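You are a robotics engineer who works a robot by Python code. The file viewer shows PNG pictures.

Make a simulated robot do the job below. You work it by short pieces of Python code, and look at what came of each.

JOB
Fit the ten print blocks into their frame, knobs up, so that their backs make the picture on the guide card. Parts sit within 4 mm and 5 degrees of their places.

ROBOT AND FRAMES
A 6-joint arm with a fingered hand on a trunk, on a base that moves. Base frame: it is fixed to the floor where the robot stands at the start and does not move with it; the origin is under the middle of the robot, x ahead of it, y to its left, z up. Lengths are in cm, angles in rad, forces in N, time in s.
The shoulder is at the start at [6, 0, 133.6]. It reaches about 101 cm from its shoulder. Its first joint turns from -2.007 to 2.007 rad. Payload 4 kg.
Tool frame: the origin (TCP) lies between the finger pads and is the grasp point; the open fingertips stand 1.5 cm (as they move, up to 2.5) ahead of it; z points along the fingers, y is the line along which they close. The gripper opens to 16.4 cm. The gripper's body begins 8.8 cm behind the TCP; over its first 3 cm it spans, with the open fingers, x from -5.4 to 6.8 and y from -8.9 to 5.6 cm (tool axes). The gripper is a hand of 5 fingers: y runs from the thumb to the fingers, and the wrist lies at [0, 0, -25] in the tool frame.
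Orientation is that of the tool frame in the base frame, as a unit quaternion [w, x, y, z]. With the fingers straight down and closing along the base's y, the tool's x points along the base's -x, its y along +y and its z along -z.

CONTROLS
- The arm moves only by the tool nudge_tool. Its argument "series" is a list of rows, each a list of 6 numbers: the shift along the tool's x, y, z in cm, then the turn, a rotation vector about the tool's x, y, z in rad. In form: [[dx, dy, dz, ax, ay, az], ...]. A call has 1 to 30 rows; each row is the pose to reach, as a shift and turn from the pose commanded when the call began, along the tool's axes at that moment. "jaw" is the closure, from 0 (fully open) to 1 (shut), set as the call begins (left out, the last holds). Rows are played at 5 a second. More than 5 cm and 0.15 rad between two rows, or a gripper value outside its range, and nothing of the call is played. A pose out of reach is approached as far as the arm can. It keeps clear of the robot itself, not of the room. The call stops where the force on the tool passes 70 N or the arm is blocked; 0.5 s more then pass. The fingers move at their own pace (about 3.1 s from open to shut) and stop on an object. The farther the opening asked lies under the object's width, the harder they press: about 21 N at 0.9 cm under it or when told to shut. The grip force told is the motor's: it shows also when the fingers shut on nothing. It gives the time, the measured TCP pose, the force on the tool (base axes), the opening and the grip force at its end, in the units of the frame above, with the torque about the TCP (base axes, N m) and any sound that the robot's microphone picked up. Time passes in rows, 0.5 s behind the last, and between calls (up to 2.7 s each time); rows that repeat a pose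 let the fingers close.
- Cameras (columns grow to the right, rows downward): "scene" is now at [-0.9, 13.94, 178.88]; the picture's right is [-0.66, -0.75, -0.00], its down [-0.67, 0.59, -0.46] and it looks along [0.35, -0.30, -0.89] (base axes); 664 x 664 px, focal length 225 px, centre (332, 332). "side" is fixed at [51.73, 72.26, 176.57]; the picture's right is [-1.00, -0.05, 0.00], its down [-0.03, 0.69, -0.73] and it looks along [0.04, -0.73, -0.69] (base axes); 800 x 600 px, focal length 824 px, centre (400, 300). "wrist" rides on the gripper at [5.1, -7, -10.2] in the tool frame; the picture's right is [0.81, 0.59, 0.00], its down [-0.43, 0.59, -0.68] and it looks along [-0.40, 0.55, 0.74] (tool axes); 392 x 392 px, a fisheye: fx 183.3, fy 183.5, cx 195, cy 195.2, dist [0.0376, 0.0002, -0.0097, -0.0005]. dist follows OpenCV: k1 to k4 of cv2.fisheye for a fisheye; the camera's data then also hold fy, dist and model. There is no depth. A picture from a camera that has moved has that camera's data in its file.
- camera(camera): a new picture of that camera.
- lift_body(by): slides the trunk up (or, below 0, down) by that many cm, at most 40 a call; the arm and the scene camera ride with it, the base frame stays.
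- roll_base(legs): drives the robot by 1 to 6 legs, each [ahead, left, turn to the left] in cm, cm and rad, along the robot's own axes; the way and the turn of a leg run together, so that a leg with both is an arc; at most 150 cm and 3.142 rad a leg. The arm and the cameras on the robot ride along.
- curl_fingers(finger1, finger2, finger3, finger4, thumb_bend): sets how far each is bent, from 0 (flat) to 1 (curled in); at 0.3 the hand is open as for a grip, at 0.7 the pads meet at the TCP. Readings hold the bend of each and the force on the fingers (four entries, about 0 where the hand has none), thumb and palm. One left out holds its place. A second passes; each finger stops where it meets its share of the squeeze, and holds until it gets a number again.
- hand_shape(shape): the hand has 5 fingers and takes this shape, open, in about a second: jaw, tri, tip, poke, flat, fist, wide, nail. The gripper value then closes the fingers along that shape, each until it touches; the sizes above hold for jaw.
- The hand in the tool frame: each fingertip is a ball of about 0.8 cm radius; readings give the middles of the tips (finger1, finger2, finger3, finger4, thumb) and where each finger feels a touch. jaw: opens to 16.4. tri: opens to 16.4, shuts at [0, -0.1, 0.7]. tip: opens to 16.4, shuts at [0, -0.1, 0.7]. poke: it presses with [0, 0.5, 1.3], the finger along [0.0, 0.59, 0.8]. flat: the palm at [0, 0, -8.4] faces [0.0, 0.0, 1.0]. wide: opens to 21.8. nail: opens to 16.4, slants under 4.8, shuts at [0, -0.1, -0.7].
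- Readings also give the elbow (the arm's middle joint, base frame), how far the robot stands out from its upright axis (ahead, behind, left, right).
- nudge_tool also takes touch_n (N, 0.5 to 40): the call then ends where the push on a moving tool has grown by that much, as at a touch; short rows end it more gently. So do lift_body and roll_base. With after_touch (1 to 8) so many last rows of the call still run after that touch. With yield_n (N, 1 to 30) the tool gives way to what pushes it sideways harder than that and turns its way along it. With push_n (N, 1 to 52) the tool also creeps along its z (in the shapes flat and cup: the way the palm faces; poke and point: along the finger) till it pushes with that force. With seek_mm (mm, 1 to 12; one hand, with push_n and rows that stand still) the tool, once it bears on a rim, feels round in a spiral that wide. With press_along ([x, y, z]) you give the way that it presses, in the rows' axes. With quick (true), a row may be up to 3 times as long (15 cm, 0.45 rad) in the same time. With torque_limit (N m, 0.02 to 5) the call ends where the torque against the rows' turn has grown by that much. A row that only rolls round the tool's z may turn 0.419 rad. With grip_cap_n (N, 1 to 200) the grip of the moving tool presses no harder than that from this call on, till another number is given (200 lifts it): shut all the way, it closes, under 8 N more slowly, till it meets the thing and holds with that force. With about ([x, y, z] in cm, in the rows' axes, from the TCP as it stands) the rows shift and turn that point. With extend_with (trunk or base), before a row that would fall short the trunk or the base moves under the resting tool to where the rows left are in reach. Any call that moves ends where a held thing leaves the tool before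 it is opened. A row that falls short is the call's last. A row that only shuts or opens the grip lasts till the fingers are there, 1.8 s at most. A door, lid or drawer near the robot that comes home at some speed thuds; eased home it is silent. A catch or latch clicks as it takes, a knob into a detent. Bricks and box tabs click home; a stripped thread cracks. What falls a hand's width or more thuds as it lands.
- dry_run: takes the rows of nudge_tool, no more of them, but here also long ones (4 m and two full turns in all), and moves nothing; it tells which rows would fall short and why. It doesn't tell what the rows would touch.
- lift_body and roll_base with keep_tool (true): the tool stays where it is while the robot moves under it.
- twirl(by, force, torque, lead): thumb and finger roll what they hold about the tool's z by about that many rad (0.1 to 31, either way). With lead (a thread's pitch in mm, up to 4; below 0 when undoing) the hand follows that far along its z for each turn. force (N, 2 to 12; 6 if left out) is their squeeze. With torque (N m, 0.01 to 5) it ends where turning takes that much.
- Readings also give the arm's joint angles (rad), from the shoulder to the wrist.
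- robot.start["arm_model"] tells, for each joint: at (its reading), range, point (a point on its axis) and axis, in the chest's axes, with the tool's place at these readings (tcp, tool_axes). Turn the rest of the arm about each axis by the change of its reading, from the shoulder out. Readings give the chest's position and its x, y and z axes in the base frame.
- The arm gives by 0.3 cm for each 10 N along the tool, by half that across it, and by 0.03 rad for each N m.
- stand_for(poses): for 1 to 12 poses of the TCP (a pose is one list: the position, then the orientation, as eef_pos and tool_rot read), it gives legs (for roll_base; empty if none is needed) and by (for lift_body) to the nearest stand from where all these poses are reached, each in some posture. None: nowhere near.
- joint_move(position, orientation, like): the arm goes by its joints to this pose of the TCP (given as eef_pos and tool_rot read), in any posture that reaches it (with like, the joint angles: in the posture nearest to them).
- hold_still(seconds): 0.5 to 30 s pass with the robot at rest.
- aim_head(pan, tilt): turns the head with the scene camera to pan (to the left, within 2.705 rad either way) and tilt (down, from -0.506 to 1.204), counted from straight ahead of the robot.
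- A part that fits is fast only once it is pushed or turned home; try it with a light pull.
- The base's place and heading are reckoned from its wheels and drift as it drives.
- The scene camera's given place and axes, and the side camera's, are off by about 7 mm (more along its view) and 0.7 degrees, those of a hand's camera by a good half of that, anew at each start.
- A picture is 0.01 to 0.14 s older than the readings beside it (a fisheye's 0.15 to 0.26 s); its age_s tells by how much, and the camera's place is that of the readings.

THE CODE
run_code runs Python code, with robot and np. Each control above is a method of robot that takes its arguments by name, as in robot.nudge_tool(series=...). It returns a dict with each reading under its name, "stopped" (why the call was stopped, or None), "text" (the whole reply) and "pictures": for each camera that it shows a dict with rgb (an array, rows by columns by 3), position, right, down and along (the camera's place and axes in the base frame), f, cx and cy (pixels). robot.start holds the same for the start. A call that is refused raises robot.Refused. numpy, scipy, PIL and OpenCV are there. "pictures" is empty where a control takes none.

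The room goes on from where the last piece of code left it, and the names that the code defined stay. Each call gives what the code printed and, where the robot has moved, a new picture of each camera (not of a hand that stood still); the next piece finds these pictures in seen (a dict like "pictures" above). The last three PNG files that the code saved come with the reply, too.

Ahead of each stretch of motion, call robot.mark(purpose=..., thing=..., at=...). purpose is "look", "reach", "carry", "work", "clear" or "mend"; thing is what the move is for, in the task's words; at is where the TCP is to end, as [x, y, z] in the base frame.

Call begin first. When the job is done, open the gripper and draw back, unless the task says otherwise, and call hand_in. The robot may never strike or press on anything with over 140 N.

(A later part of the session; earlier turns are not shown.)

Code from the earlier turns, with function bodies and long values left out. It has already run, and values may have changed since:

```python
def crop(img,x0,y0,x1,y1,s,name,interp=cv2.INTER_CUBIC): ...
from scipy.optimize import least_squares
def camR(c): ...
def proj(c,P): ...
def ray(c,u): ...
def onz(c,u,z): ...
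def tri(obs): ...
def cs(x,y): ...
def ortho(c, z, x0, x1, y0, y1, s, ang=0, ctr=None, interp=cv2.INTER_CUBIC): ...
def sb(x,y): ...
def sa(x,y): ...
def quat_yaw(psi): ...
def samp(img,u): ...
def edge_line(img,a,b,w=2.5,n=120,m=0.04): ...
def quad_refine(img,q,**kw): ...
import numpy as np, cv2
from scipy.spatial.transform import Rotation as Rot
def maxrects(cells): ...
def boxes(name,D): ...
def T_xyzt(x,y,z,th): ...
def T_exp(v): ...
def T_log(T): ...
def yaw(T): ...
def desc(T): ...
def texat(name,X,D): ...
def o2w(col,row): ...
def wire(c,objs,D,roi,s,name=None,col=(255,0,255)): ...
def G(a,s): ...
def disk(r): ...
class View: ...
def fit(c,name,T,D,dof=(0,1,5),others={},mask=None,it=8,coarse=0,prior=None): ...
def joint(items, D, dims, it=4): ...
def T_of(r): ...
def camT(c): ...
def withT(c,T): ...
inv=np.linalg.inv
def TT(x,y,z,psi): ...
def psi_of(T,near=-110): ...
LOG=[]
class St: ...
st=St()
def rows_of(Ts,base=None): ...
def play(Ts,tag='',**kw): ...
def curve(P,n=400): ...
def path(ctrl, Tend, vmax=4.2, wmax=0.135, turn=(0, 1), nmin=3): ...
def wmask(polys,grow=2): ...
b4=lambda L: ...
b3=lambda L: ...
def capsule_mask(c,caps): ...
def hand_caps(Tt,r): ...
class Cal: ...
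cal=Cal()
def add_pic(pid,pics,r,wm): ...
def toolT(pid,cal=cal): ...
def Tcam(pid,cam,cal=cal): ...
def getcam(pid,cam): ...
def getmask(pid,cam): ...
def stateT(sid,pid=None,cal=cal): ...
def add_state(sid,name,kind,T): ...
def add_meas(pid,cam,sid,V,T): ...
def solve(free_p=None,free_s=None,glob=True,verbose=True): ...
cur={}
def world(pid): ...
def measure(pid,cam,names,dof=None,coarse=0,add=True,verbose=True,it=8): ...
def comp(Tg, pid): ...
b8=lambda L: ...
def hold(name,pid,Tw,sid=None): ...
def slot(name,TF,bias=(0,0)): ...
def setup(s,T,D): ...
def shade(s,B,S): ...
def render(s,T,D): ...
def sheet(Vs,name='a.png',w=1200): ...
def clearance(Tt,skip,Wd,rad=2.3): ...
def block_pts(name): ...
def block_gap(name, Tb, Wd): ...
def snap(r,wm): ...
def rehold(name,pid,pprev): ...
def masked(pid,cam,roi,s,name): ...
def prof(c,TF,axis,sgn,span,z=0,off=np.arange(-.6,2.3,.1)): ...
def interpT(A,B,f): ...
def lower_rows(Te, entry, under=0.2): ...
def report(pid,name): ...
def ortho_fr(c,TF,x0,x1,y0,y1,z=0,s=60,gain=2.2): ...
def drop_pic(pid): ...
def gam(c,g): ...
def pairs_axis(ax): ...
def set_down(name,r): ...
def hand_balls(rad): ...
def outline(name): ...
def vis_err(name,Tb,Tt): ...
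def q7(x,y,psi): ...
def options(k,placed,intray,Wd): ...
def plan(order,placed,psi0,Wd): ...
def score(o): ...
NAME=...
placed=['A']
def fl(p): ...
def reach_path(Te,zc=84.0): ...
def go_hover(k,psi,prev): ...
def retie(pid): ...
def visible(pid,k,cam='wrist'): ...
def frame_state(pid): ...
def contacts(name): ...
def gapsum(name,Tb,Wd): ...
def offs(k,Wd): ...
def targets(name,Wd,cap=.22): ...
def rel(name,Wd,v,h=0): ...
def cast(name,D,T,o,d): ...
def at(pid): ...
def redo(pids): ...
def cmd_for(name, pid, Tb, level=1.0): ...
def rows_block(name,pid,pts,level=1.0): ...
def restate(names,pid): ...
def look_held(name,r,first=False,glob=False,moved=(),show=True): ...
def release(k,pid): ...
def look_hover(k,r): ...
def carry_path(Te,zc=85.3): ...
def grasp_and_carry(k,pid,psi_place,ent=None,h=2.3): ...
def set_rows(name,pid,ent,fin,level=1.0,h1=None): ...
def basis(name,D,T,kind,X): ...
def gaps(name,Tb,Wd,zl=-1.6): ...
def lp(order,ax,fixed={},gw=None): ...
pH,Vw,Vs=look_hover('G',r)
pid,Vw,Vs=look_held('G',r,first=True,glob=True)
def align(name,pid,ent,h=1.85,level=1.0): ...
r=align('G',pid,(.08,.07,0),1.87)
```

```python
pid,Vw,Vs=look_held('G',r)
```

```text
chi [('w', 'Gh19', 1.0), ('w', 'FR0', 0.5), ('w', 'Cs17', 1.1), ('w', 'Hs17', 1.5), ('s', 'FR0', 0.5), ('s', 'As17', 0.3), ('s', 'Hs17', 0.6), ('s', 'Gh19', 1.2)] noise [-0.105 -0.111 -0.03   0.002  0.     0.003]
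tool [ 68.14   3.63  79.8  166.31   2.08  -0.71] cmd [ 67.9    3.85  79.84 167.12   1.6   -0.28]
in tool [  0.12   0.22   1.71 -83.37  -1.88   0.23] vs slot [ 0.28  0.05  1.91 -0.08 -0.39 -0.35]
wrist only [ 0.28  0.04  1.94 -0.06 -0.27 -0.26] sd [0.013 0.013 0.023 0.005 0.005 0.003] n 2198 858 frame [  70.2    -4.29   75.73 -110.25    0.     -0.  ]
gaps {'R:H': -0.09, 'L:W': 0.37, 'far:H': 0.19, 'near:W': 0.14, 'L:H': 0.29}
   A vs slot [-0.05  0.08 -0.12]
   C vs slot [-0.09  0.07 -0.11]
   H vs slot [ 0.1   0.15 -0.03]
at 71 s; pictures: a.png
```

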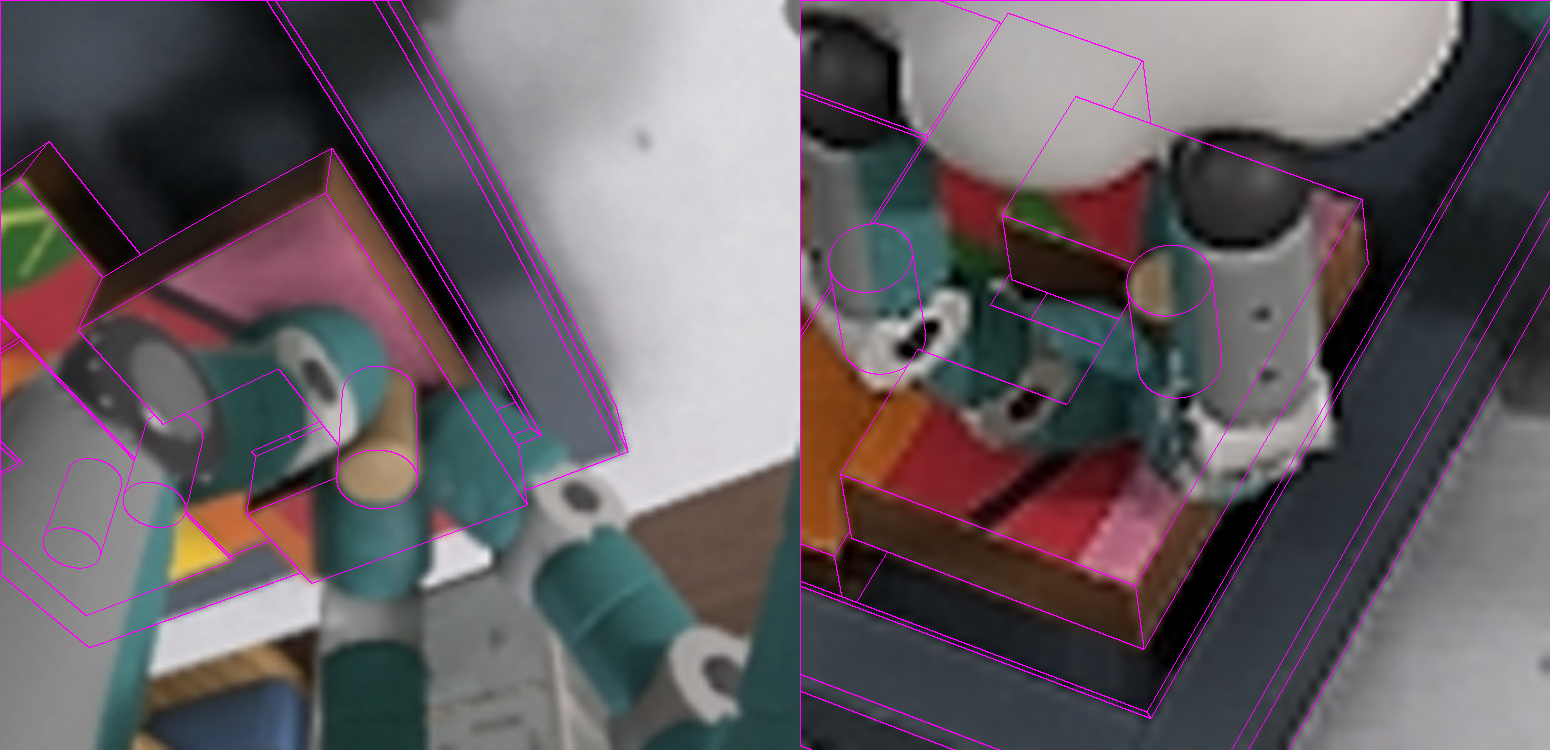

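```python
AM=robot.start['arm_model']; JI=[0,1,3,4,5,6]; CH=np.array([13.95,-11.9,133.57])
def fk(q):
    T=np.eye(4)
    for i,j in enumerate(JI):
        a=np.array(AM['axis'][j]); a/=np.linalg.norm(a); p=np.array(AM['point'][j]); R=Rot.from_rotvec(a*(q[i]-AM['at'][j])).as_matrix()
        E=np.eye(4); E[:3,:3]=R; E[:3,3]=p-R@p; T=T@E
    T0=np.eye(4); U,_,Vt=np.linalg.svd(np.array(AM['tool_axes']).T); T0[:3,:3]=U@Vt; T0[:3,3]=AM['tcp']; T=T@T0; T[:3,3]+=CH; return T
def ik(T,q0):
    return least_squares(lambda q:T_log(inv(T)@fk(q))*[1,1,1,30,30,30],q0,xtol=1e-12).x
def qread(r): return np.array(r['joint angles'])[JI]
for p_ in sorted(cal.pic):
    r_=cal.pic[p_]['r']; qr=qread(r_); qt=ik(toolT(p_),qr); qc=ik(cal.pic[p_]['cmd'],qr)
    print(p_,'true-cmd',((qt-qc)*1e3).round(1),'read-cmd',((qr-qc)*1e3).round(1),'true-read',((qt-qr)*1e3).round(1))
print()
for a,b in [(2,3),(5,6),(6,7),(7,8),(11,12),(14,15),(15,16),(18,19)]:
    qa,qb=[qread(cal.pic[p_]['r']) for p_ in(a,b)]
    dc=ik(cal.pic[b]['cmd'],qb)-ik(cal.pic[a]['cmd'],qa); dt=ik(toolT(b),qb)-ik(toolT(a),qa)
    print(a,b,'cmd',(dc*1e3).round(1),'true-cmd',((dt-dc)*1e3).round(1),'read-cmd',((qb-qa-dc)*1e3).round(1),'pos err',((toolT(b)-toolT(a))-(cal.pic[b]['cmd']-cal.pic[a]['cmd']))[:3,3].round(2))
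```

```text
1 true-cmd [  835.5  -679.9   700.6     3.2   -21.4 -1185.8] read-cmd [  833.   -686.3   706.5    -1.4   -21.4 -1180. ] true-read [ 2.5  6.4 -6.   4.6 -0.  -5.9]
2 true-cmd [-0.3  3.6 -5.4 -2.1  5.1  5.4] read-cmd [-4.  -9.3 12.5 -1.4 -2.4  3. ] true-read [  3.7  12.9 -18.   -0.7   7.5   2.3]
3 true-cmd [-1.2 -1.5 -2.  -5.9  9.8 11.8] read-cmd [ -4.  -10.1  14.4  -5.2  -0.9  12.3] true-read [  2.9   8.6 -16.5  -0.8  10.7  -0.5]
4 true-cmd [-1.2  1.2 -1.2 -7.9  2.8 14.4] read-cmd [ -4.  -10.1  16.4  -5.2  -0.9  12.3] true-read [  2.8  11.3 -17.7  -2.8   3.7   2.1]
5 true-cmd [-8.1 -6.   5.1 -7.6  5.1 10.9] read-cmd [ -8.  -13.5  20.3  -1.9 -11.4   2.7] true-read [ -0.1   7.4 -15.2  -5.7  16.4   8.2]
6 true-cmd [-1.6  4.1 -7.1 -1.4  7.2  3.9] read-cmd [-0.9 -4.5  7.6  2.9 -5.4 -4.4] true-read [ -0.7   8.6 -14.7  -4.2  12.7   8.4]
7 true-cmd [-2.   2.4 -4.2 -2.7  5.5  7.3] read-cmd [-2.2 -7.2 12.   1.8 -5.1 -0.2] true-read [  0.1   9.6 -16.2  -4.4  10.5   7.6]
8 true-cmd [-1.6  2.  -1.2 -4.6  4.   8.3] read-cmd [-0.3 -8.6 17.1 -0.  -9.9 -0.1] true-read [ -1.4  10.7 -18.3  -4.6  13.8   8.4]
9 true-cmd [ 0.5  0.8 -3.1  1.3  3.  -1.1] read-cmd [  0.3  -8.5  13.4   4.2 -10.5  -7.4] true-read [  0.2   9.3 -16.5  -2.9  13.5   6.3]
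10 true-cmd [  5.5   9.1 -11.9   7.2   4.5 -13.5] read-cmd [  1.4   2.   -1.1  17.5  -2.3 -22. ] true-read [  4.1   7.1 -10.9 -10.3   6.8   8.5]
11 true-cmd [ 1.2 -0.9  2.5  4.2 -9.8 -3.1] read-cmd [  0.7  -9.2  12.8  10.  -15.2 -11.3] true-read [  0.5   8.3 -10.3  -5.8   5.3   8.2]
12 true-cmd [  4.5  -1.   -0.4   9.1  -4.2 -12. ] read-cmd [  4.1 -10.1  14.5  19.1 -12.2 -23.5] true-read [  0.5   9.1 -14.9 -10.    8.   11.5]
13 true-cmd [   3.9    2.4   -3.7 -205.5   -0.6  206.3] read-cmd [  -4.6   -1.2    6.6 -144.7   -1.9  147.1] true-read [  8.4   3.6 -10.3 -60.8   1.2  59.3]
14 true-cmd [  0.9   6.6 -10.7  19.2  10.5 -19.2] read-cmd [  0.8  -1.8   6.    7.8  -3.8 -12.3] true-read [  0.1   8.3 -16.7  11.4  14.3  -6.8]
15 true-cmd [-0.8  3.5 -8.7 12.3  8.  -9.8] read-cmd [-0.8 -5.3  7.4  5.6 -3.1 -5.6] true-read [ -0.    8.9 -16.1   6.7  11.1  -4.3]
16 true-cmd [-2.5  2.7 -5.5  9.7  7.5 -7.4] read-cmd [-0.8 -4.   6.5  7.7 -0.5 -8.5] true-read [ -1.6   6.6 -12.    2.    8.    1.1]
17 true-cmd [  5.2   1.9   0.1  20.4  -6.3 -16.2] read-cmd [  1.2  -3.7  13.1  20.6 -17.8 -18.1] true-read [  4.    5.6 -13.   -0.2  11.5   1.9]
18 true-cmd [  0.7   5.5 -10.4 -13.3   2.4  24.1] read-cmd [ 1.  -1.4  3.4 -4.7 -6.6 10.9] true-read [ -0.3   6.9 -13.8  -8.6   9.   13.2]
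19 true-cmd [  0.8   1.4  -1.4 -38.   -4.9  49.8] read-cmd [ -0.7  -4.7   9.4 -24.4 -12.5  32.1] true-read [  1.6   6.1 -10.8 -13.6   7.6  17.7]

2 3 cmd [  62.1  163.8 -160.9    3.8   -4.5  -68.3] true-cmd [-0.9 -5.1  3.4 -3.9  4.7  6.4] read-cmd [-0.1 -0.8  1.9 -3.8  1.5  9.3] pos err [-0.04  0.03  0.22]
5 6 cmd [-11.1  38.  -36.3 -65.8  -2.9  66.1] true-cmd [  6.5  10.2 -12.2   6.3   2.1  -6.9] read-cmd [  7.1   9.  -12.7   4.8   5.9  -7.1] pos err [ 0.19 -0.27 -0.31]
6 7 cmd [  22.3   51.7  -98.4   93.1  118.6 -120.2] true-cmd [-0.4 -1.7  2.9 -1.3 -1.8  3.4] read-cmd [-1.3 -2.7  4.4 -1.1  0.4  4.2] pos err [-0.04  0.01  0.04]
7 8 cmd [-1.9  1.4 -7.1 -1.2  5.8 -6.1] true-cmd [ 0.4 -0.4  3.  -1.9 -1.5  0.9] read-cmd [ 1.9 -1.4  5.1 -1.8 -4.8  0.1] pos err [-0.11 -0.08 -0.05]
11 12 cmd [-22.4  49.8  -9.7 -77.1 -75.9  85.3] true-cmd [ 3.3 -0.1 -2.9  4.9  5.6 -9. ] read-cmd [  3.4  -0.8   1.7   9.1   2.9 -12.3] pos err [ 0.05 -0.13  0.07]
14 15 cmd [  6.6  68.6 -75.4  -0.8  11.3  23.3] true-cmd [-1.7 -3.   2.1 -6.9 -2.5  9.3] read-cmd [-1.6 -3.6  1.4 -2.2  0.7  6.7] pos err [0.08 0.05 0.12]
15 16 cmd [ 2.1  1.6 -6.  -0.   4.4 -2. ] true-cmd [-1.7 -0.9  3.1 -2.6 -0.5  2.4] read-cmd [-0.1  1.4 -1.   2.   2.6 -3. ] pos err [-0.14  0.03 -0.01]
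18 19 cmd [-10.2  10.3   6.  -50.3 -41.1  27.8] true-cmd [  0.2  -4.2   9.  -24.6  -7.3  25.7] read-cmd [ -1.8  -3.3   6.  -19.7  -5.9  21.2] pos err [-0.09 -0.18  0.07]
at 71 s; pictures: none, as the robot has not moved
```

```python
def shift(name,pid,dx,dy,dz=0,dth=0,n=2):
    F=world(pid)['FR']; Te=st.cmd.copy(); Te[:3,3]+=F[:3,:3]@[dx,dy,dz]; Te[:3,:3]=Rot.from_euler('z',np.radians(dth)).as_matrix()@Te[:3,:3]
    return play([interpT(st.cmd,Te,(i+1)/n) for i in range(n)],'shift'+name)
r=shift('G',pid,-.19,.02,-.08)
```

```text
shiftG t 71.9 stop None pos [68.22, 3.79, 79.87] err [ 0.23 -0.23  0.11] [-0.28 -0.41 -0.67] F [-0.5, 0.2, -1.4] w 0.8 gf 12.1
at 72 s; pictures: scene, wrist, side
```

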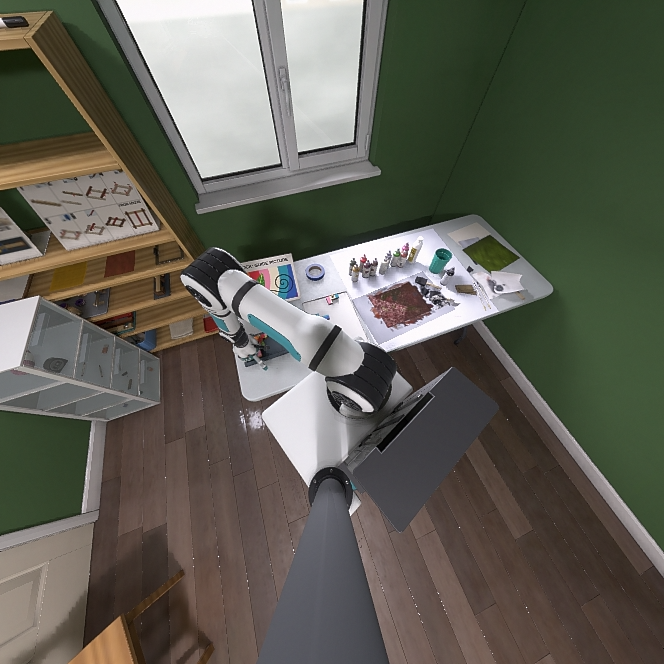

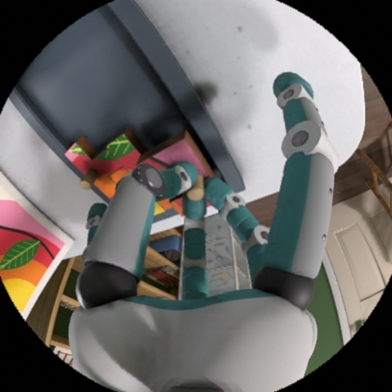

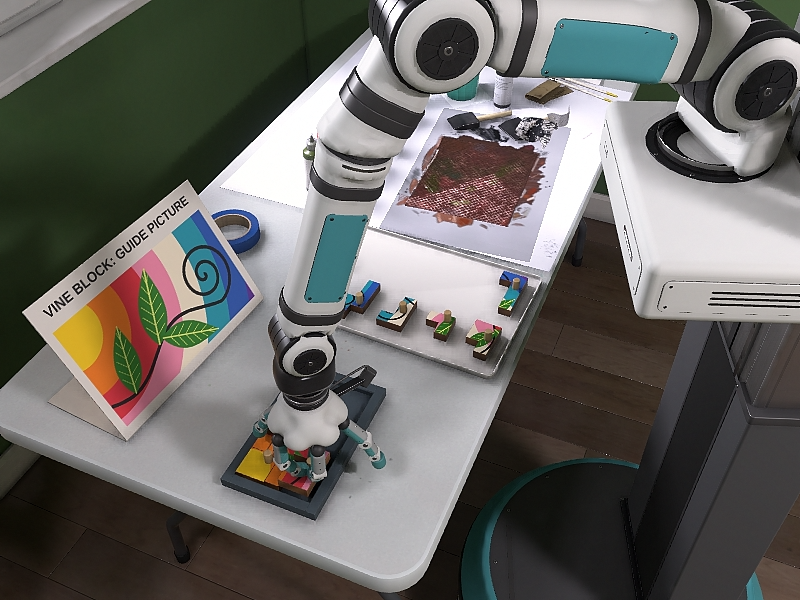

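```python
pid,Vw,Vs=look_held('G',r)
```

```text
chi [('w', 'Gh20', 1.0), ('w', 'FR0', 0.8), ('w', 'Cs17', 0.7), ('w', 'Hs17', 0.8), ('s', 'FR0', 0.5), ('s', 'As17', 0.4), ('s', 'Hs17', 0.7), ('s', 'Gh20', 1.3)] noise [ 0.043  0.092 -0.012  0.001  0.001  0.002]
tool [ 68.29   3.75  79.72 166.3    2.11  -0.63] cmd [ 67.99   4.02  79.76 167.12   1.6   -0.28]
in tool [  0.11   0.22   1.7  -83.37  -1.93   0.07] vs slot [ 0.11  0.16  1.85 -0.1  -0.15 -0.29]
wrist only [ 0.14  0.12  1.88  0.05 -0.09 -0.2 ] sd [0.013 0.013 0.023 0.005 0.005 0.003] n 2198 857 frame [  70.2    -4.29   75.73 -110.25    0.     -0.  ]
gaps {'R:H': 0.08, 'L:W': 0.19, 'far:H': 0.08, 'near:W': 0.24, 'L:H': 0.12}
   A vs slot [-0.05  0.08 -0.12]
   C vs slot [-0.09  0.07 -0.11]
   H vs slot [ 0.1   0.15 -0.03]
at 72 s; pictures: a.png
```

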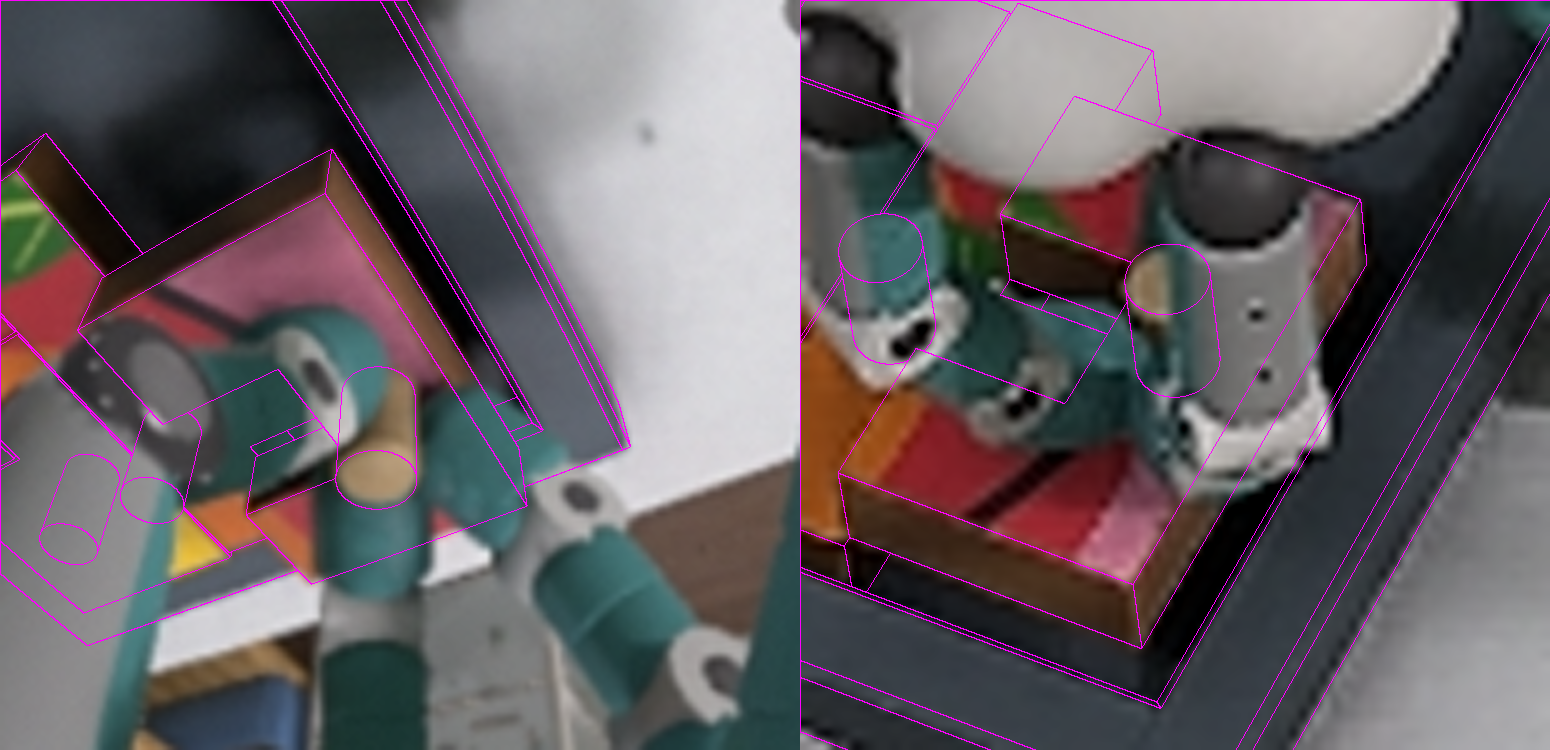

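```python
def insert(name,pid,d_ent,d_fin,touch=3.0,d_mid=None):
    # shifts are from the present pose, in the frame's axes; the hand keeps its attitude
    Wd=world(pid); F=Wd['FR']; h0=(inv(slot(name,F))@Wd[name])[2,3]; e=np.array(d_ent,float); f=np.array(d_fin,float); m=e if d_mid is None else np.array(d_mid,float)
    pts=[(e,min(h0-.05,1.8)),(e,1.6),(e,1.42),(m,1.28),(m,1.1),(m,.85),(m*.7+f*.3,.5),(f,.28),(f,.14),(f,.02)]; Ts=[]
    for d,h in pts:
        T=st.cmd.copy(); T[:3,3]+=F[:3,:3]@[d[0],d[1],h-h0]; Ts.append(T)
    robot.mark(purpose='carry',thing=NAME[name],at=fl(Ts[-1][:3,3]))
    return play(Ts,'insert'+name,touch_n=touch)
r=insert('G',pid,(-.02,-.08),(-.2,-.12))
```

```text
insertG t 74.8 stop stopped in row 10: the force on the tool changed by as much as was asked; the commanded pose now lies on the row's line, as far along as the tool got pos [68.14, 3.99, 78.03] err [0. 0. 0.] [0. 0. 0.] F [0.3, -0.2, 0.7] w 0.8 gf 12.1
at 75 s; pictures: scene, wrist, side
```

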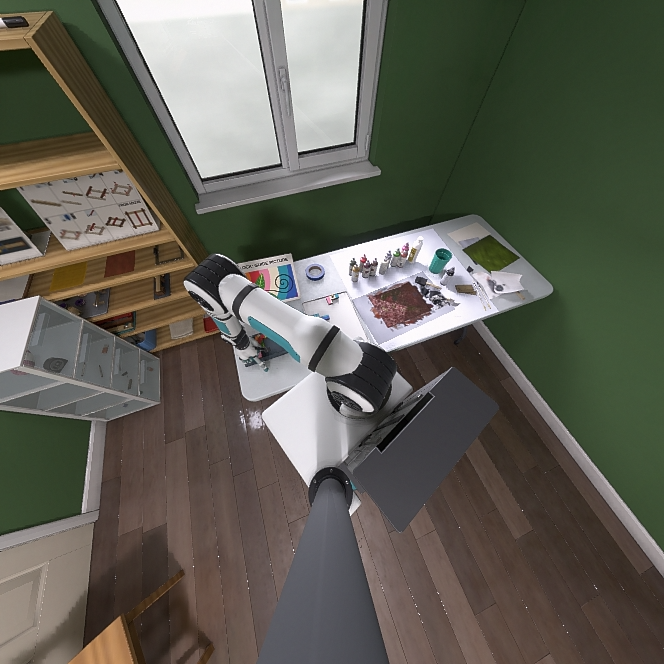

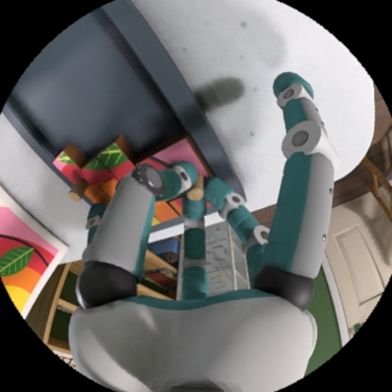

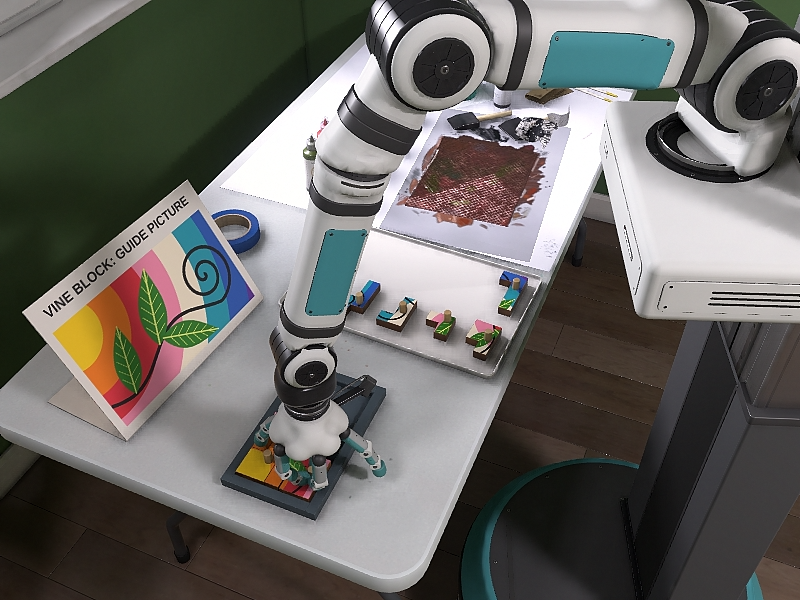

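```python
pid,Vw,Vs=look_held('G',r,moved=['H'])
```

```text
chi [('w', 'Gh21', 0.5), ('w', 'FR0', 0.8), ('w', 'Cs17', 1.0), ('w', 'Hs21', 0.4), ('s', 'FR0', 0.6), ('s', 'As17', 0.6), ('s', 'Gh21', 0.6)] noise [-0.099  0.047  0.02  -0.     0.     0.   ]
tool [ 68.28   3.98  77.93 166.75   1.94  -0.54] cmd [ 68.14   3.99  78.03 167.02   2.02  -0.46]
in tool [  0.13   0.17   1.72 -82.72  -1.61   1.28] vs slot [-0.06  0.05  0.03 -0.33 -1.31 -0.57]
wrist only [-0.02  0.02  0.05 -0.17 -1.28 -0.54] sd [0.013 0.013 0.023 0.005 0.005 0.002] n 2185 676 frame [  70.2    -4.29   75.73 -110.25    0.     -0.  ]
gaps {'R:H': 0.06, 'L:W': 0.05, 'far:H': 0.15, 'near:W': 0.12, 'L:H': 0.13}
   A vs slot [-0.05  0.08 -0.12]
   C vs slot [-0.09  0.07 -0.11]
   H vs slot [-0.01  0.14 -0.67]
at 75 s; pictures: a.png
```

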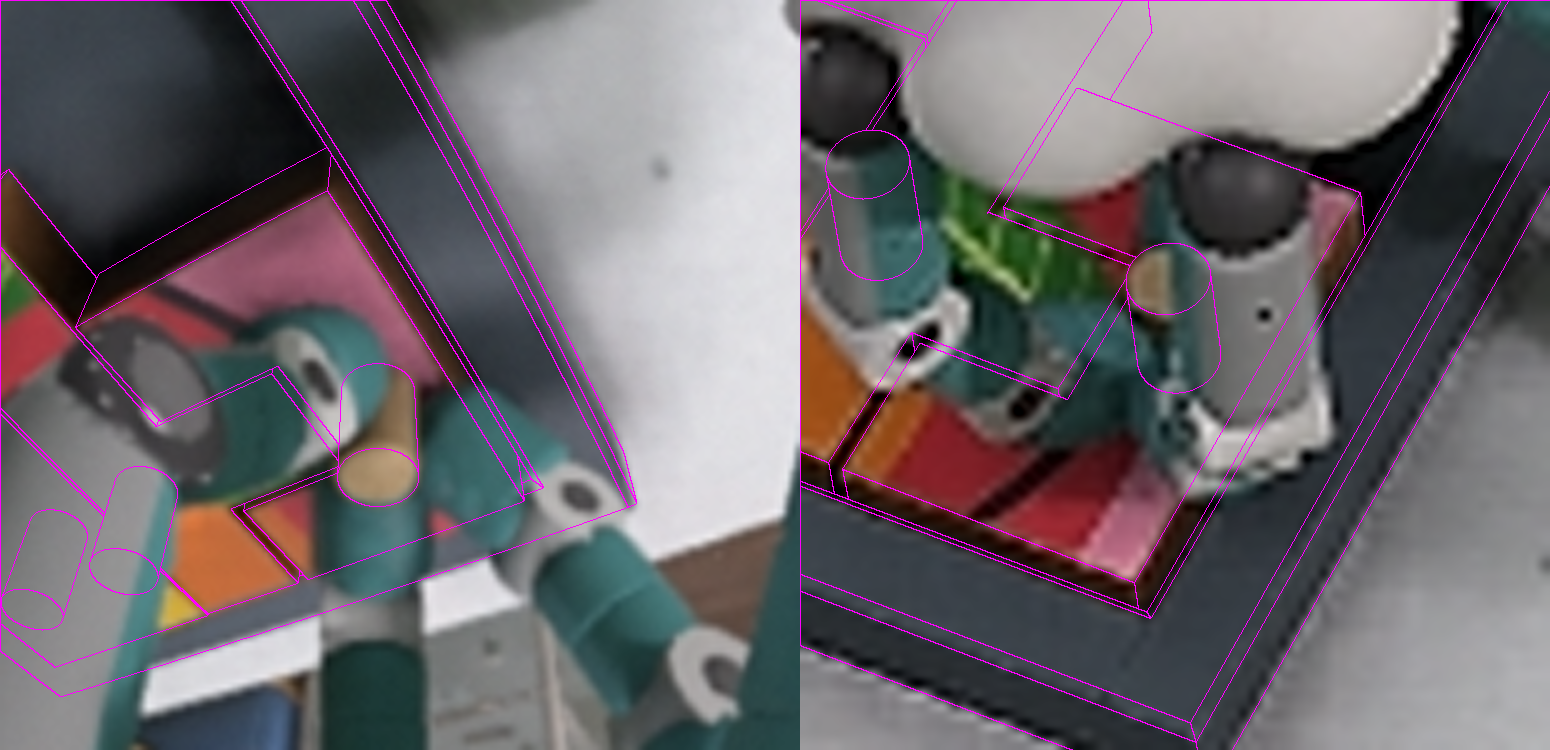

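```python
for l in LOG:
    if l['tag'].startswith(('hover','carry')): print(l['tag'],l['r']['joint angles'],desc(fk(qread(l['r'])))[3:])
def release(k,pid):
    T=toolT(pid); robot.mark(purpose='clear',thing=NAME[k],at=fl(T[:3,3]+[0,0,5]))
    Tw=stateT(cur[k],pid); r=play([st.cmd.copy()],'open'+k,jaw=0.865); assert r['stopped'] is None and r['grip_width']>1.8
    sid=f'{k}s{pid}'; add_state(sid,k,'set',Tw); cur[k]=sid; placed.append(k)
    Fk=fk(qread(r)); Rz=Rot.from_euler('z',yaw(T)-yaw(Fk)).as_matrix(); st.cmd=T.copy()
    ax=np.cross(T[:3,2],Fk[:3,2]); st.cmd[:3,:3]=Rot.from_rotvec(ax).as_matrix()@T[:3,:3]
def go_hover(k,psi,prev):
    Wd=world(max(cal.pic)); p=Wd[k][:3,3]; Te=TT(p[0],p[1],p[2]+1.95+3.3,psi); Te[:3,3]+=st.off_tray; Ts=reach_path(Te)
    g=min(clearance(T,None,Wd,2.0) for T in Ts[1:]); print(len(Ts),'rows; least gap',g); assert g[0]>.8
    d=robot.dry_run(series=rows_of(Ts)); assert 'every row is in reach' in d['text'],d['text']
    robot.mark(purpose='reach',thing=NAME[k],at=fl(p+[0,0,1.95]))
    r=play(Ts,'hover'+k,jaw=0.84); print(r['joint angles']); return r
release('G',pid); st.off_tray=np.array([.05,.2,.1])
r=go_hover('J',-17,'G')
```

```text
hoverA [0.469, 1.23, 0.0, 1.386, 0.0, 0.527, -1.693] [160.12  -0.06  -0.01]
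carryA [-0.251, 1.276, 0.0, 1.412, 0.0, 0.449, 0.616] [69.08  0.26  0.02]
hoverC [0.728, 1.225, 0.0, 1.534, 0.019, 0.382, -0.401] [70.25  0.31  0.23]
carryC [-0.138, 1.265, 0.0, 1.429, 0.012, 0.436, -1.101] [160.36   0.63   0.33]
hoverH [0.867, 1.086, 0.0, 2.044, -0.119, 0.016, -2.007] [162.13  -0.23   0.06]
carryH [-0.262, 1.251, 0.0, 1.491, 0.01, 0.4, 2.073] [-14.3   -0.07   0.16]
hoverG [0.749, 1.143, 0.0, 1.782, 0.023, 0.209, 1.134] [-19.18   0.52  -0.15]
carryG [-0.311, 1.199, 0.0, 1.634, -0.002, 0.304, -0.995] [164.93   0.27   0.  ]
openG t 76.3 stop None pos [68.14, 3.99, 78.01] err [ 0.    0.   -0.02] [-0.11  0.01 -0.  ] F [-0.2, -1.0, 0.2] w 2.3 gf 0.2
15 rows; least gap (2.06, 'J', 10)
hoverJ t 81.1 stop None pos [36.74, -37.7, 81.04] err [-0.11 -0.06 -0.05] [0.15 0.21 0.2 ] F [0.1, -0.1, 0.2] w 2.59 gf 0.0
[0.99, 1.084, 0.0, 2.208, 0.007, -0.148, -2.274]
at 81 s; pictures: scene, wrist, side
```

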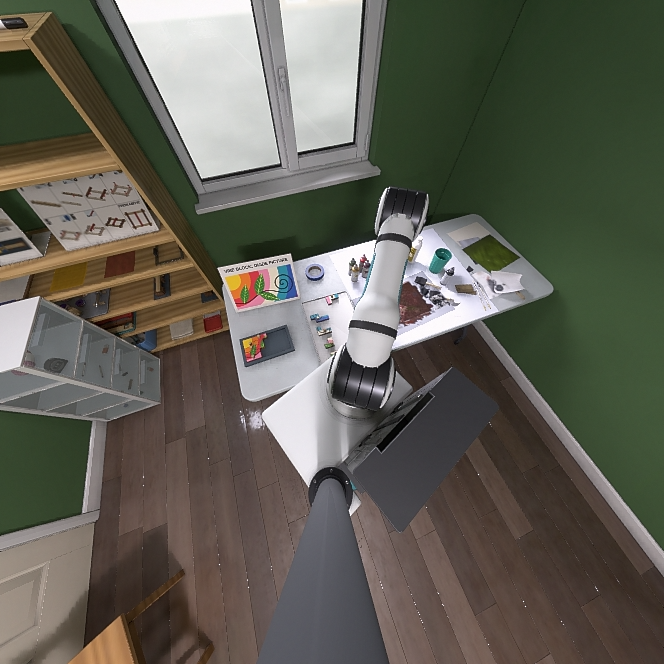

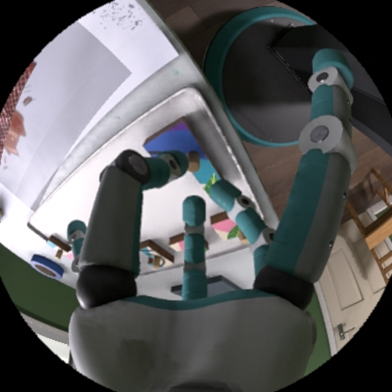

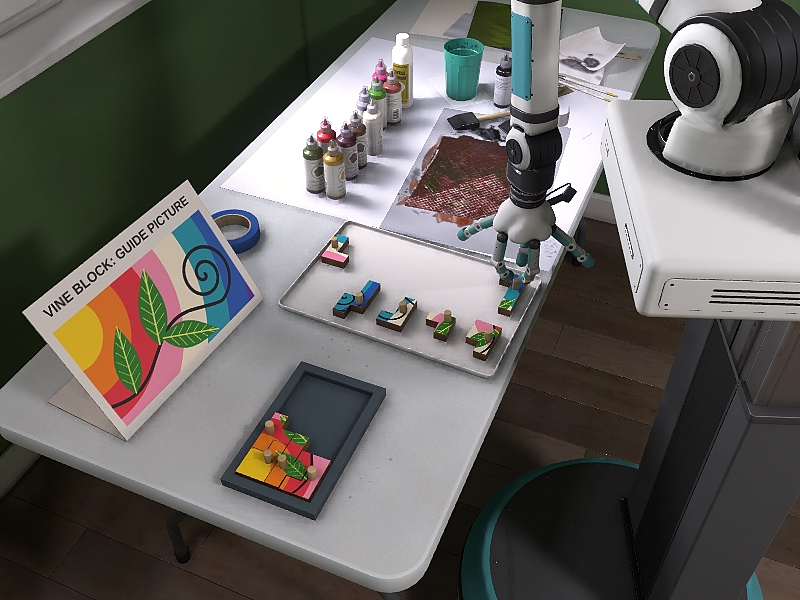

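```python
pH,Vw,Vs=look_hover('J',r); print(targets('J',world(pH)))
```

```text
22 side FR [  70.18   -4.28   75.73 -110.26    0.      0.  ] d [-0.01  0.01  0.  ] -0.01 rms 2.0 n 12478
22 side A [  75.03    1.64   76.18 -110.31    0.      0.  ] d [ 0.   -0.01  0.  ] 0.06 rms 3.5 n 1710
22 side C [  75.63   -3.63   76.18 -110.33    0.      0.  ] d [0.   0.01 0.  ] 0.03 rms 3.4 n 1362
22 side G [  68.27    4.21   76.18 -110.26    0.      0.  ] d [0.03 0.04 0.  ] 0.32 rms 3.3 n 1963
22 side H [  72.8     2.44   76.18 -110.74    0.      0.  ] d [-0.01  0.01  0.  ] 0.19 rms 3.6 n 1904
22 side J [  36.79  -37.87   75.74 -112.62    0.      0.  ] d [-0.01 -0.03  0.  ] 0.04 rms 4.0 n 963
22 wrist J [  36.73  -37.7    75.74 -112.52    0.      0.  ] d [-0.07  0.14  0.  ] 0.14 rms 2.5 n 2507
chi [('s', 'FR0', 0.4), ('s', 'J0', 0.6), ('w', 'J0', 0.6), ('s', 'As22', 0.4), ('s', 'Cs22', 0.4), ('s', 'Hs22', 0.4), ('s', 'Gs22', 0.6)] noise [-0.095 -0.117 -0.027  0.001 -0.001  0.001]
tool [ 36.85 -37.86  80.92 162.97  -0.09  -0.05] cmd [ 36.85 -37.64  81.09 163.     0.     0.  ] J [  36.8   -37.84   75.74 -112.66    0.     -0.  ]
   A vs slot [-0.04  0.08 -0.1 ]
   C vs slot [-0.1   0.07 -0.08]
   H vs slot [-0.02  0.12 -0.51]
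   G vs slot [-0.11  0.06 -0.07]
(array([-0.14,  0.14, -0.  ]), array([ 0.07, -0.07,  0.  ]), array([0.22, 0.22]))
at 81 s; pictures: a.png
```

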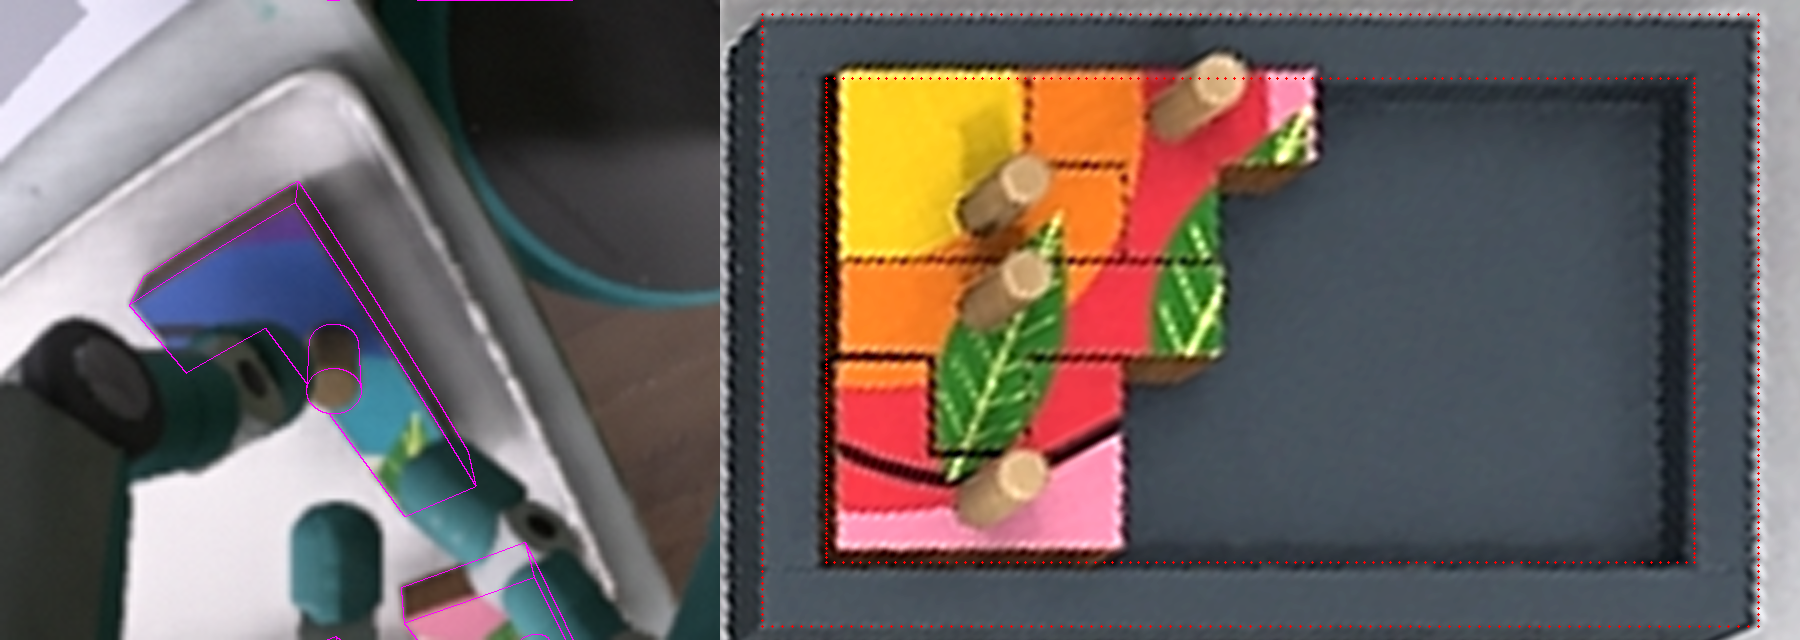

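```python
TIN=np.array([0,.1,1.78])
r=grasp_and_carry('J',pH,-15,ent=(-.4,.45,0),h=2.1)
```

```text
shift [-0.07 -0.05 -3.25] gap (9.11, 'F', 9)
entry [-0.4   0.45  0.  ] final [ 0.07 -0.07  0.  ] margins [0.22 0.22]
14 rows, psi -14.6 hand gap (6.67, 'I', 19) block gap (4.54, 'I')
downJ t 82.2 stop None pos [36.64, -37.69, 77.77] err [-0.15 -0.   -0.07] [0.15 0.21 0.2 ] F [0.0, 0.1, -0.6] w 2.59 gf 0.1
closeJ t 83.5 stop None pos [36.63, -37.69, 77.79] err [-0.16 -0.   -0.05] [0.15 0.21 0.2 ] F [0.1, 0.1, 0.7] w 0.57 gf 7.9
[0.1, 3.9, 6.3, 0.1, 8.7, 0.1] [[10.9, -3.46, -0.86], [0.64, 0.93, 0.7], [-0.79, 1.18, 0.57], [-10.99, -3.57, -0.91], [0.07, -1.0, 0.68]]
carryJ t 87.3 stop None pos [63.58, -9.11, 79.99] err [-0.16  0.15 -0.07] [ 0.03  0.23 -0.11] F [0.6, 0.5, -1.1] w 0.57 gf 11.6
[0.0, 5.3, 8.9, 0.0, 12.0, 0.0]
at 87 s; pictures: scene, wrist, side
```

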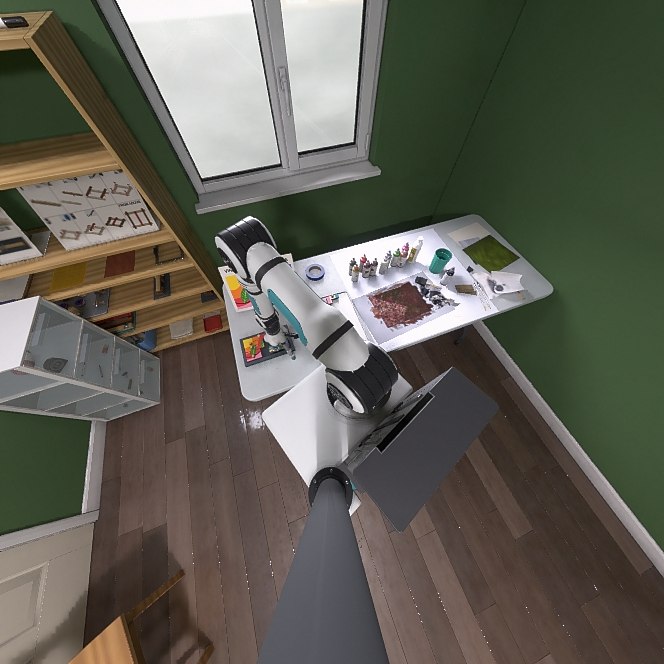

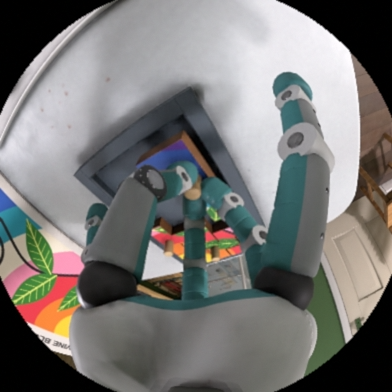

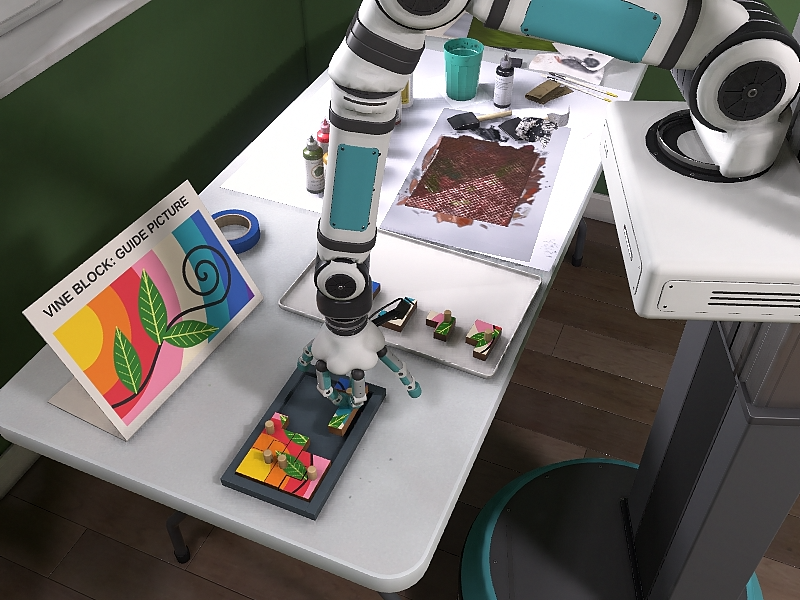

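```python
pid,Vw,Vs=look_held('J',r,first=True,glob=True)
```

```text
cost 499.9 n 170 side [-0.553  0.011  0.413 -0.002  0.001  0.003] 
 mount [ 0.051 -0.218 -0.301  0.003  0.004  0.007] [0.026 0.047 0.051 0.001 0.001 0.001] z {'tray': 75.73, 'fr': 75.72} [0.07 0.07]
chi [('w', 'Jh23', 0.8), ('w', 'FR0', 0.8), ('w', 'Cs22', 0.9), ('w', 'Hs22', 0.4), ('w', 'Gs22', 0.6), ('s', 'FR0', 0.4), ('s', 'As22', 0.4), ('s', 'Cs22', 0.4), ('s', 'Hs22', 0.4), ('s', 'Gs22', 0.6), ('s', 'Jh23', 0.9)] noise [ 0.05   0.25   0.007  0.     0.001 -0.002]
tool [ 63.63  -9.04  80.09 165.38  -0.29   0.02] cmd [ 63.74  -9.26  80.06 165.41   0.     0.  ]
in tool [ -0.07   0.22   1.89 -85.21  -5.18  -0.85] vs slot [-0.71  0.33  2.03  0.84  0.26  5.51]
wrist only [-0.67  0.3   2.04  0.91  0.27  5.48] sd [0.025 0.024 0.068 0.004 0.004 0.002] n 2000 966 frame [  70.19   -4.3    75.72 -110.26    0.     -0.  ]
gaps {'near:W': 0.17, 'R:W': 0.78}
   A vs slot [-0.04  0.08 -0.09]
   C vs slot [-0.09  0.07 -0.05]
   H vs slot [-0.02  0.11 -0.5 ]
   G vs slot [-0.1   0.06 -0.03]
at 87 s; pictures: a.png
```

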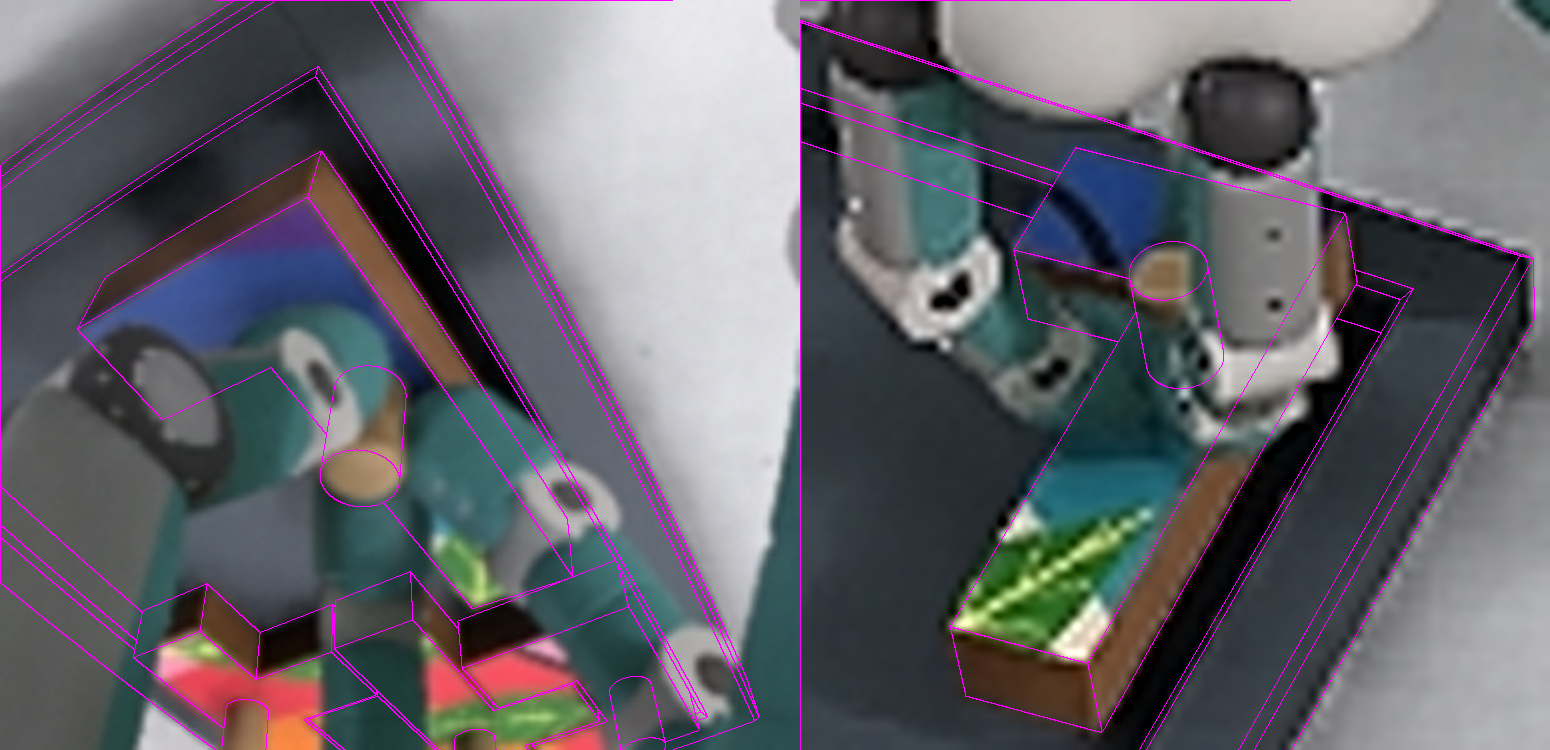

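```python
def low_gap(T,Wd):
    # least height of the spare fingertips over what lies under them
    out=[]
    for p in [(8.85,-2.85,.55),(-8.85,-2.85,.55)]:
        q=(T@np.r_[p,1]); f=inv(Wd['FR'])@q; top=.45 if abs(f[0])<13.3 and abs(f[1])<8.5 else -1.66; out.append(round(float(f[2]-.85-top),2))
    return out
Wd=world(pid); pts=[(-.65,.3,.008,2.0,.35),(-.55,.4,.003,1.85,.7),(-.5,.45,0,1.6),(-.45,.45,0,1.15),(-.4,.4,0,.7),(-.15,.15,0,.38),(.08,-.08,0,.27),(.17,-.17,0,.2),(.17,-.17,0,.1),(.17,-.17,0,0)]
Ts=rows_block('J',pid,pts); print(desc(Ts[-1]),low_gap(Ts[-1],Wd),clearance(Ts[-1],'J',Wd,2.0))
robot.mark(purpose='carry',thing=NAME['J'],at=fl(Ts[-1][:3,3]))
r=play(Ts,'setJ',touch_n=4.5)
```

```text
[ 62.8   -9.83  78.01 164.59   5.05  -2.22] [1.75, 1.33] (9.01, 'C', 9)
setJ t 88.5 stop None pos [63.63, -9.19, 79.61] err [0.83 0.64 1.6 ] [0.75 1.1  0.4 ] F [-0.3, -0.4, -0.2] w 0.57 gf 12.0
at 89 s; pictures: scene, wrist, side
```

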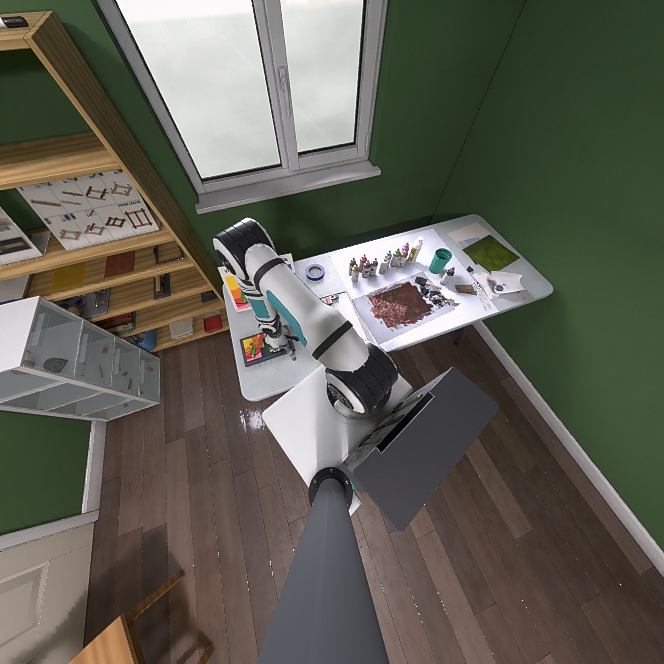

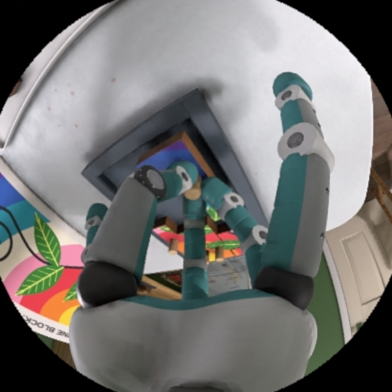

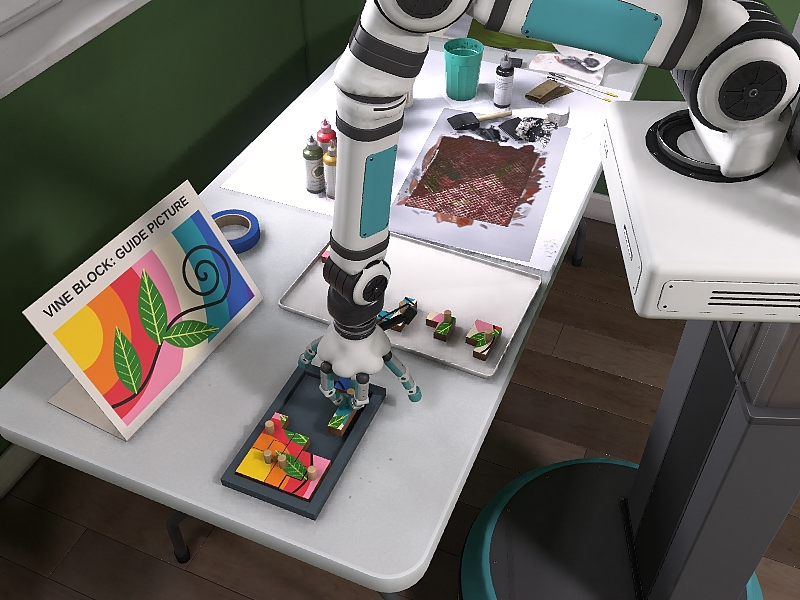

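```python
pid,Vw,Vs=look_held('J',r)
```

```text
chi [('w', 'Jh24', 1.3), ('w', 'FR0', 1.2), ('w', 'Cs22', 1.3), ('w', 'Hs22', 0.8), ('w', 'Gs22', 0.7), ('s', 'FR0', 0.4), ('s', 'As22', 0.5), ('s', 'Cs22', 0.4), ('s', 'Hs22', 0.4), ('s', 'Gs22', 0.6), ('s', 'Jh24', 1.4)] noise [-0.061  0.043 -0.05  -0.001 -0.001  0.001]
tool [ 63.59  -9.4   79.67 164.75   4.14  -1.59] cmd [ 62.8   -9.83  78.01 164.59   5.05  -2.22]
in tool [ -0.07   0.24   2.   -85.39  -4.83  -0.94] vs slot [-0.38  0.58  1.51  0.43  0.46  0.47]
wrist only [-0.32  0.61  1.55  0.46  0.77  0.45] sd [0.014 0.013 0.022 0.005 0.004 0.002] n 1990 911 frame [  70.19   -4.3    75.72 -110.26    0.     -0.  ]
gaps {'near:W': 0.6, 'R:W': 0.46}
   A vs slot [-0.04  0.08 -0.09]
   C vs slot [-0.09  0.07 -0.05]
   H vs slot [-0.02  0.11 -0.5 ]
   G vs slot [-0.1   0.06 -0.03]
at 89 s; pictures: a.png
```

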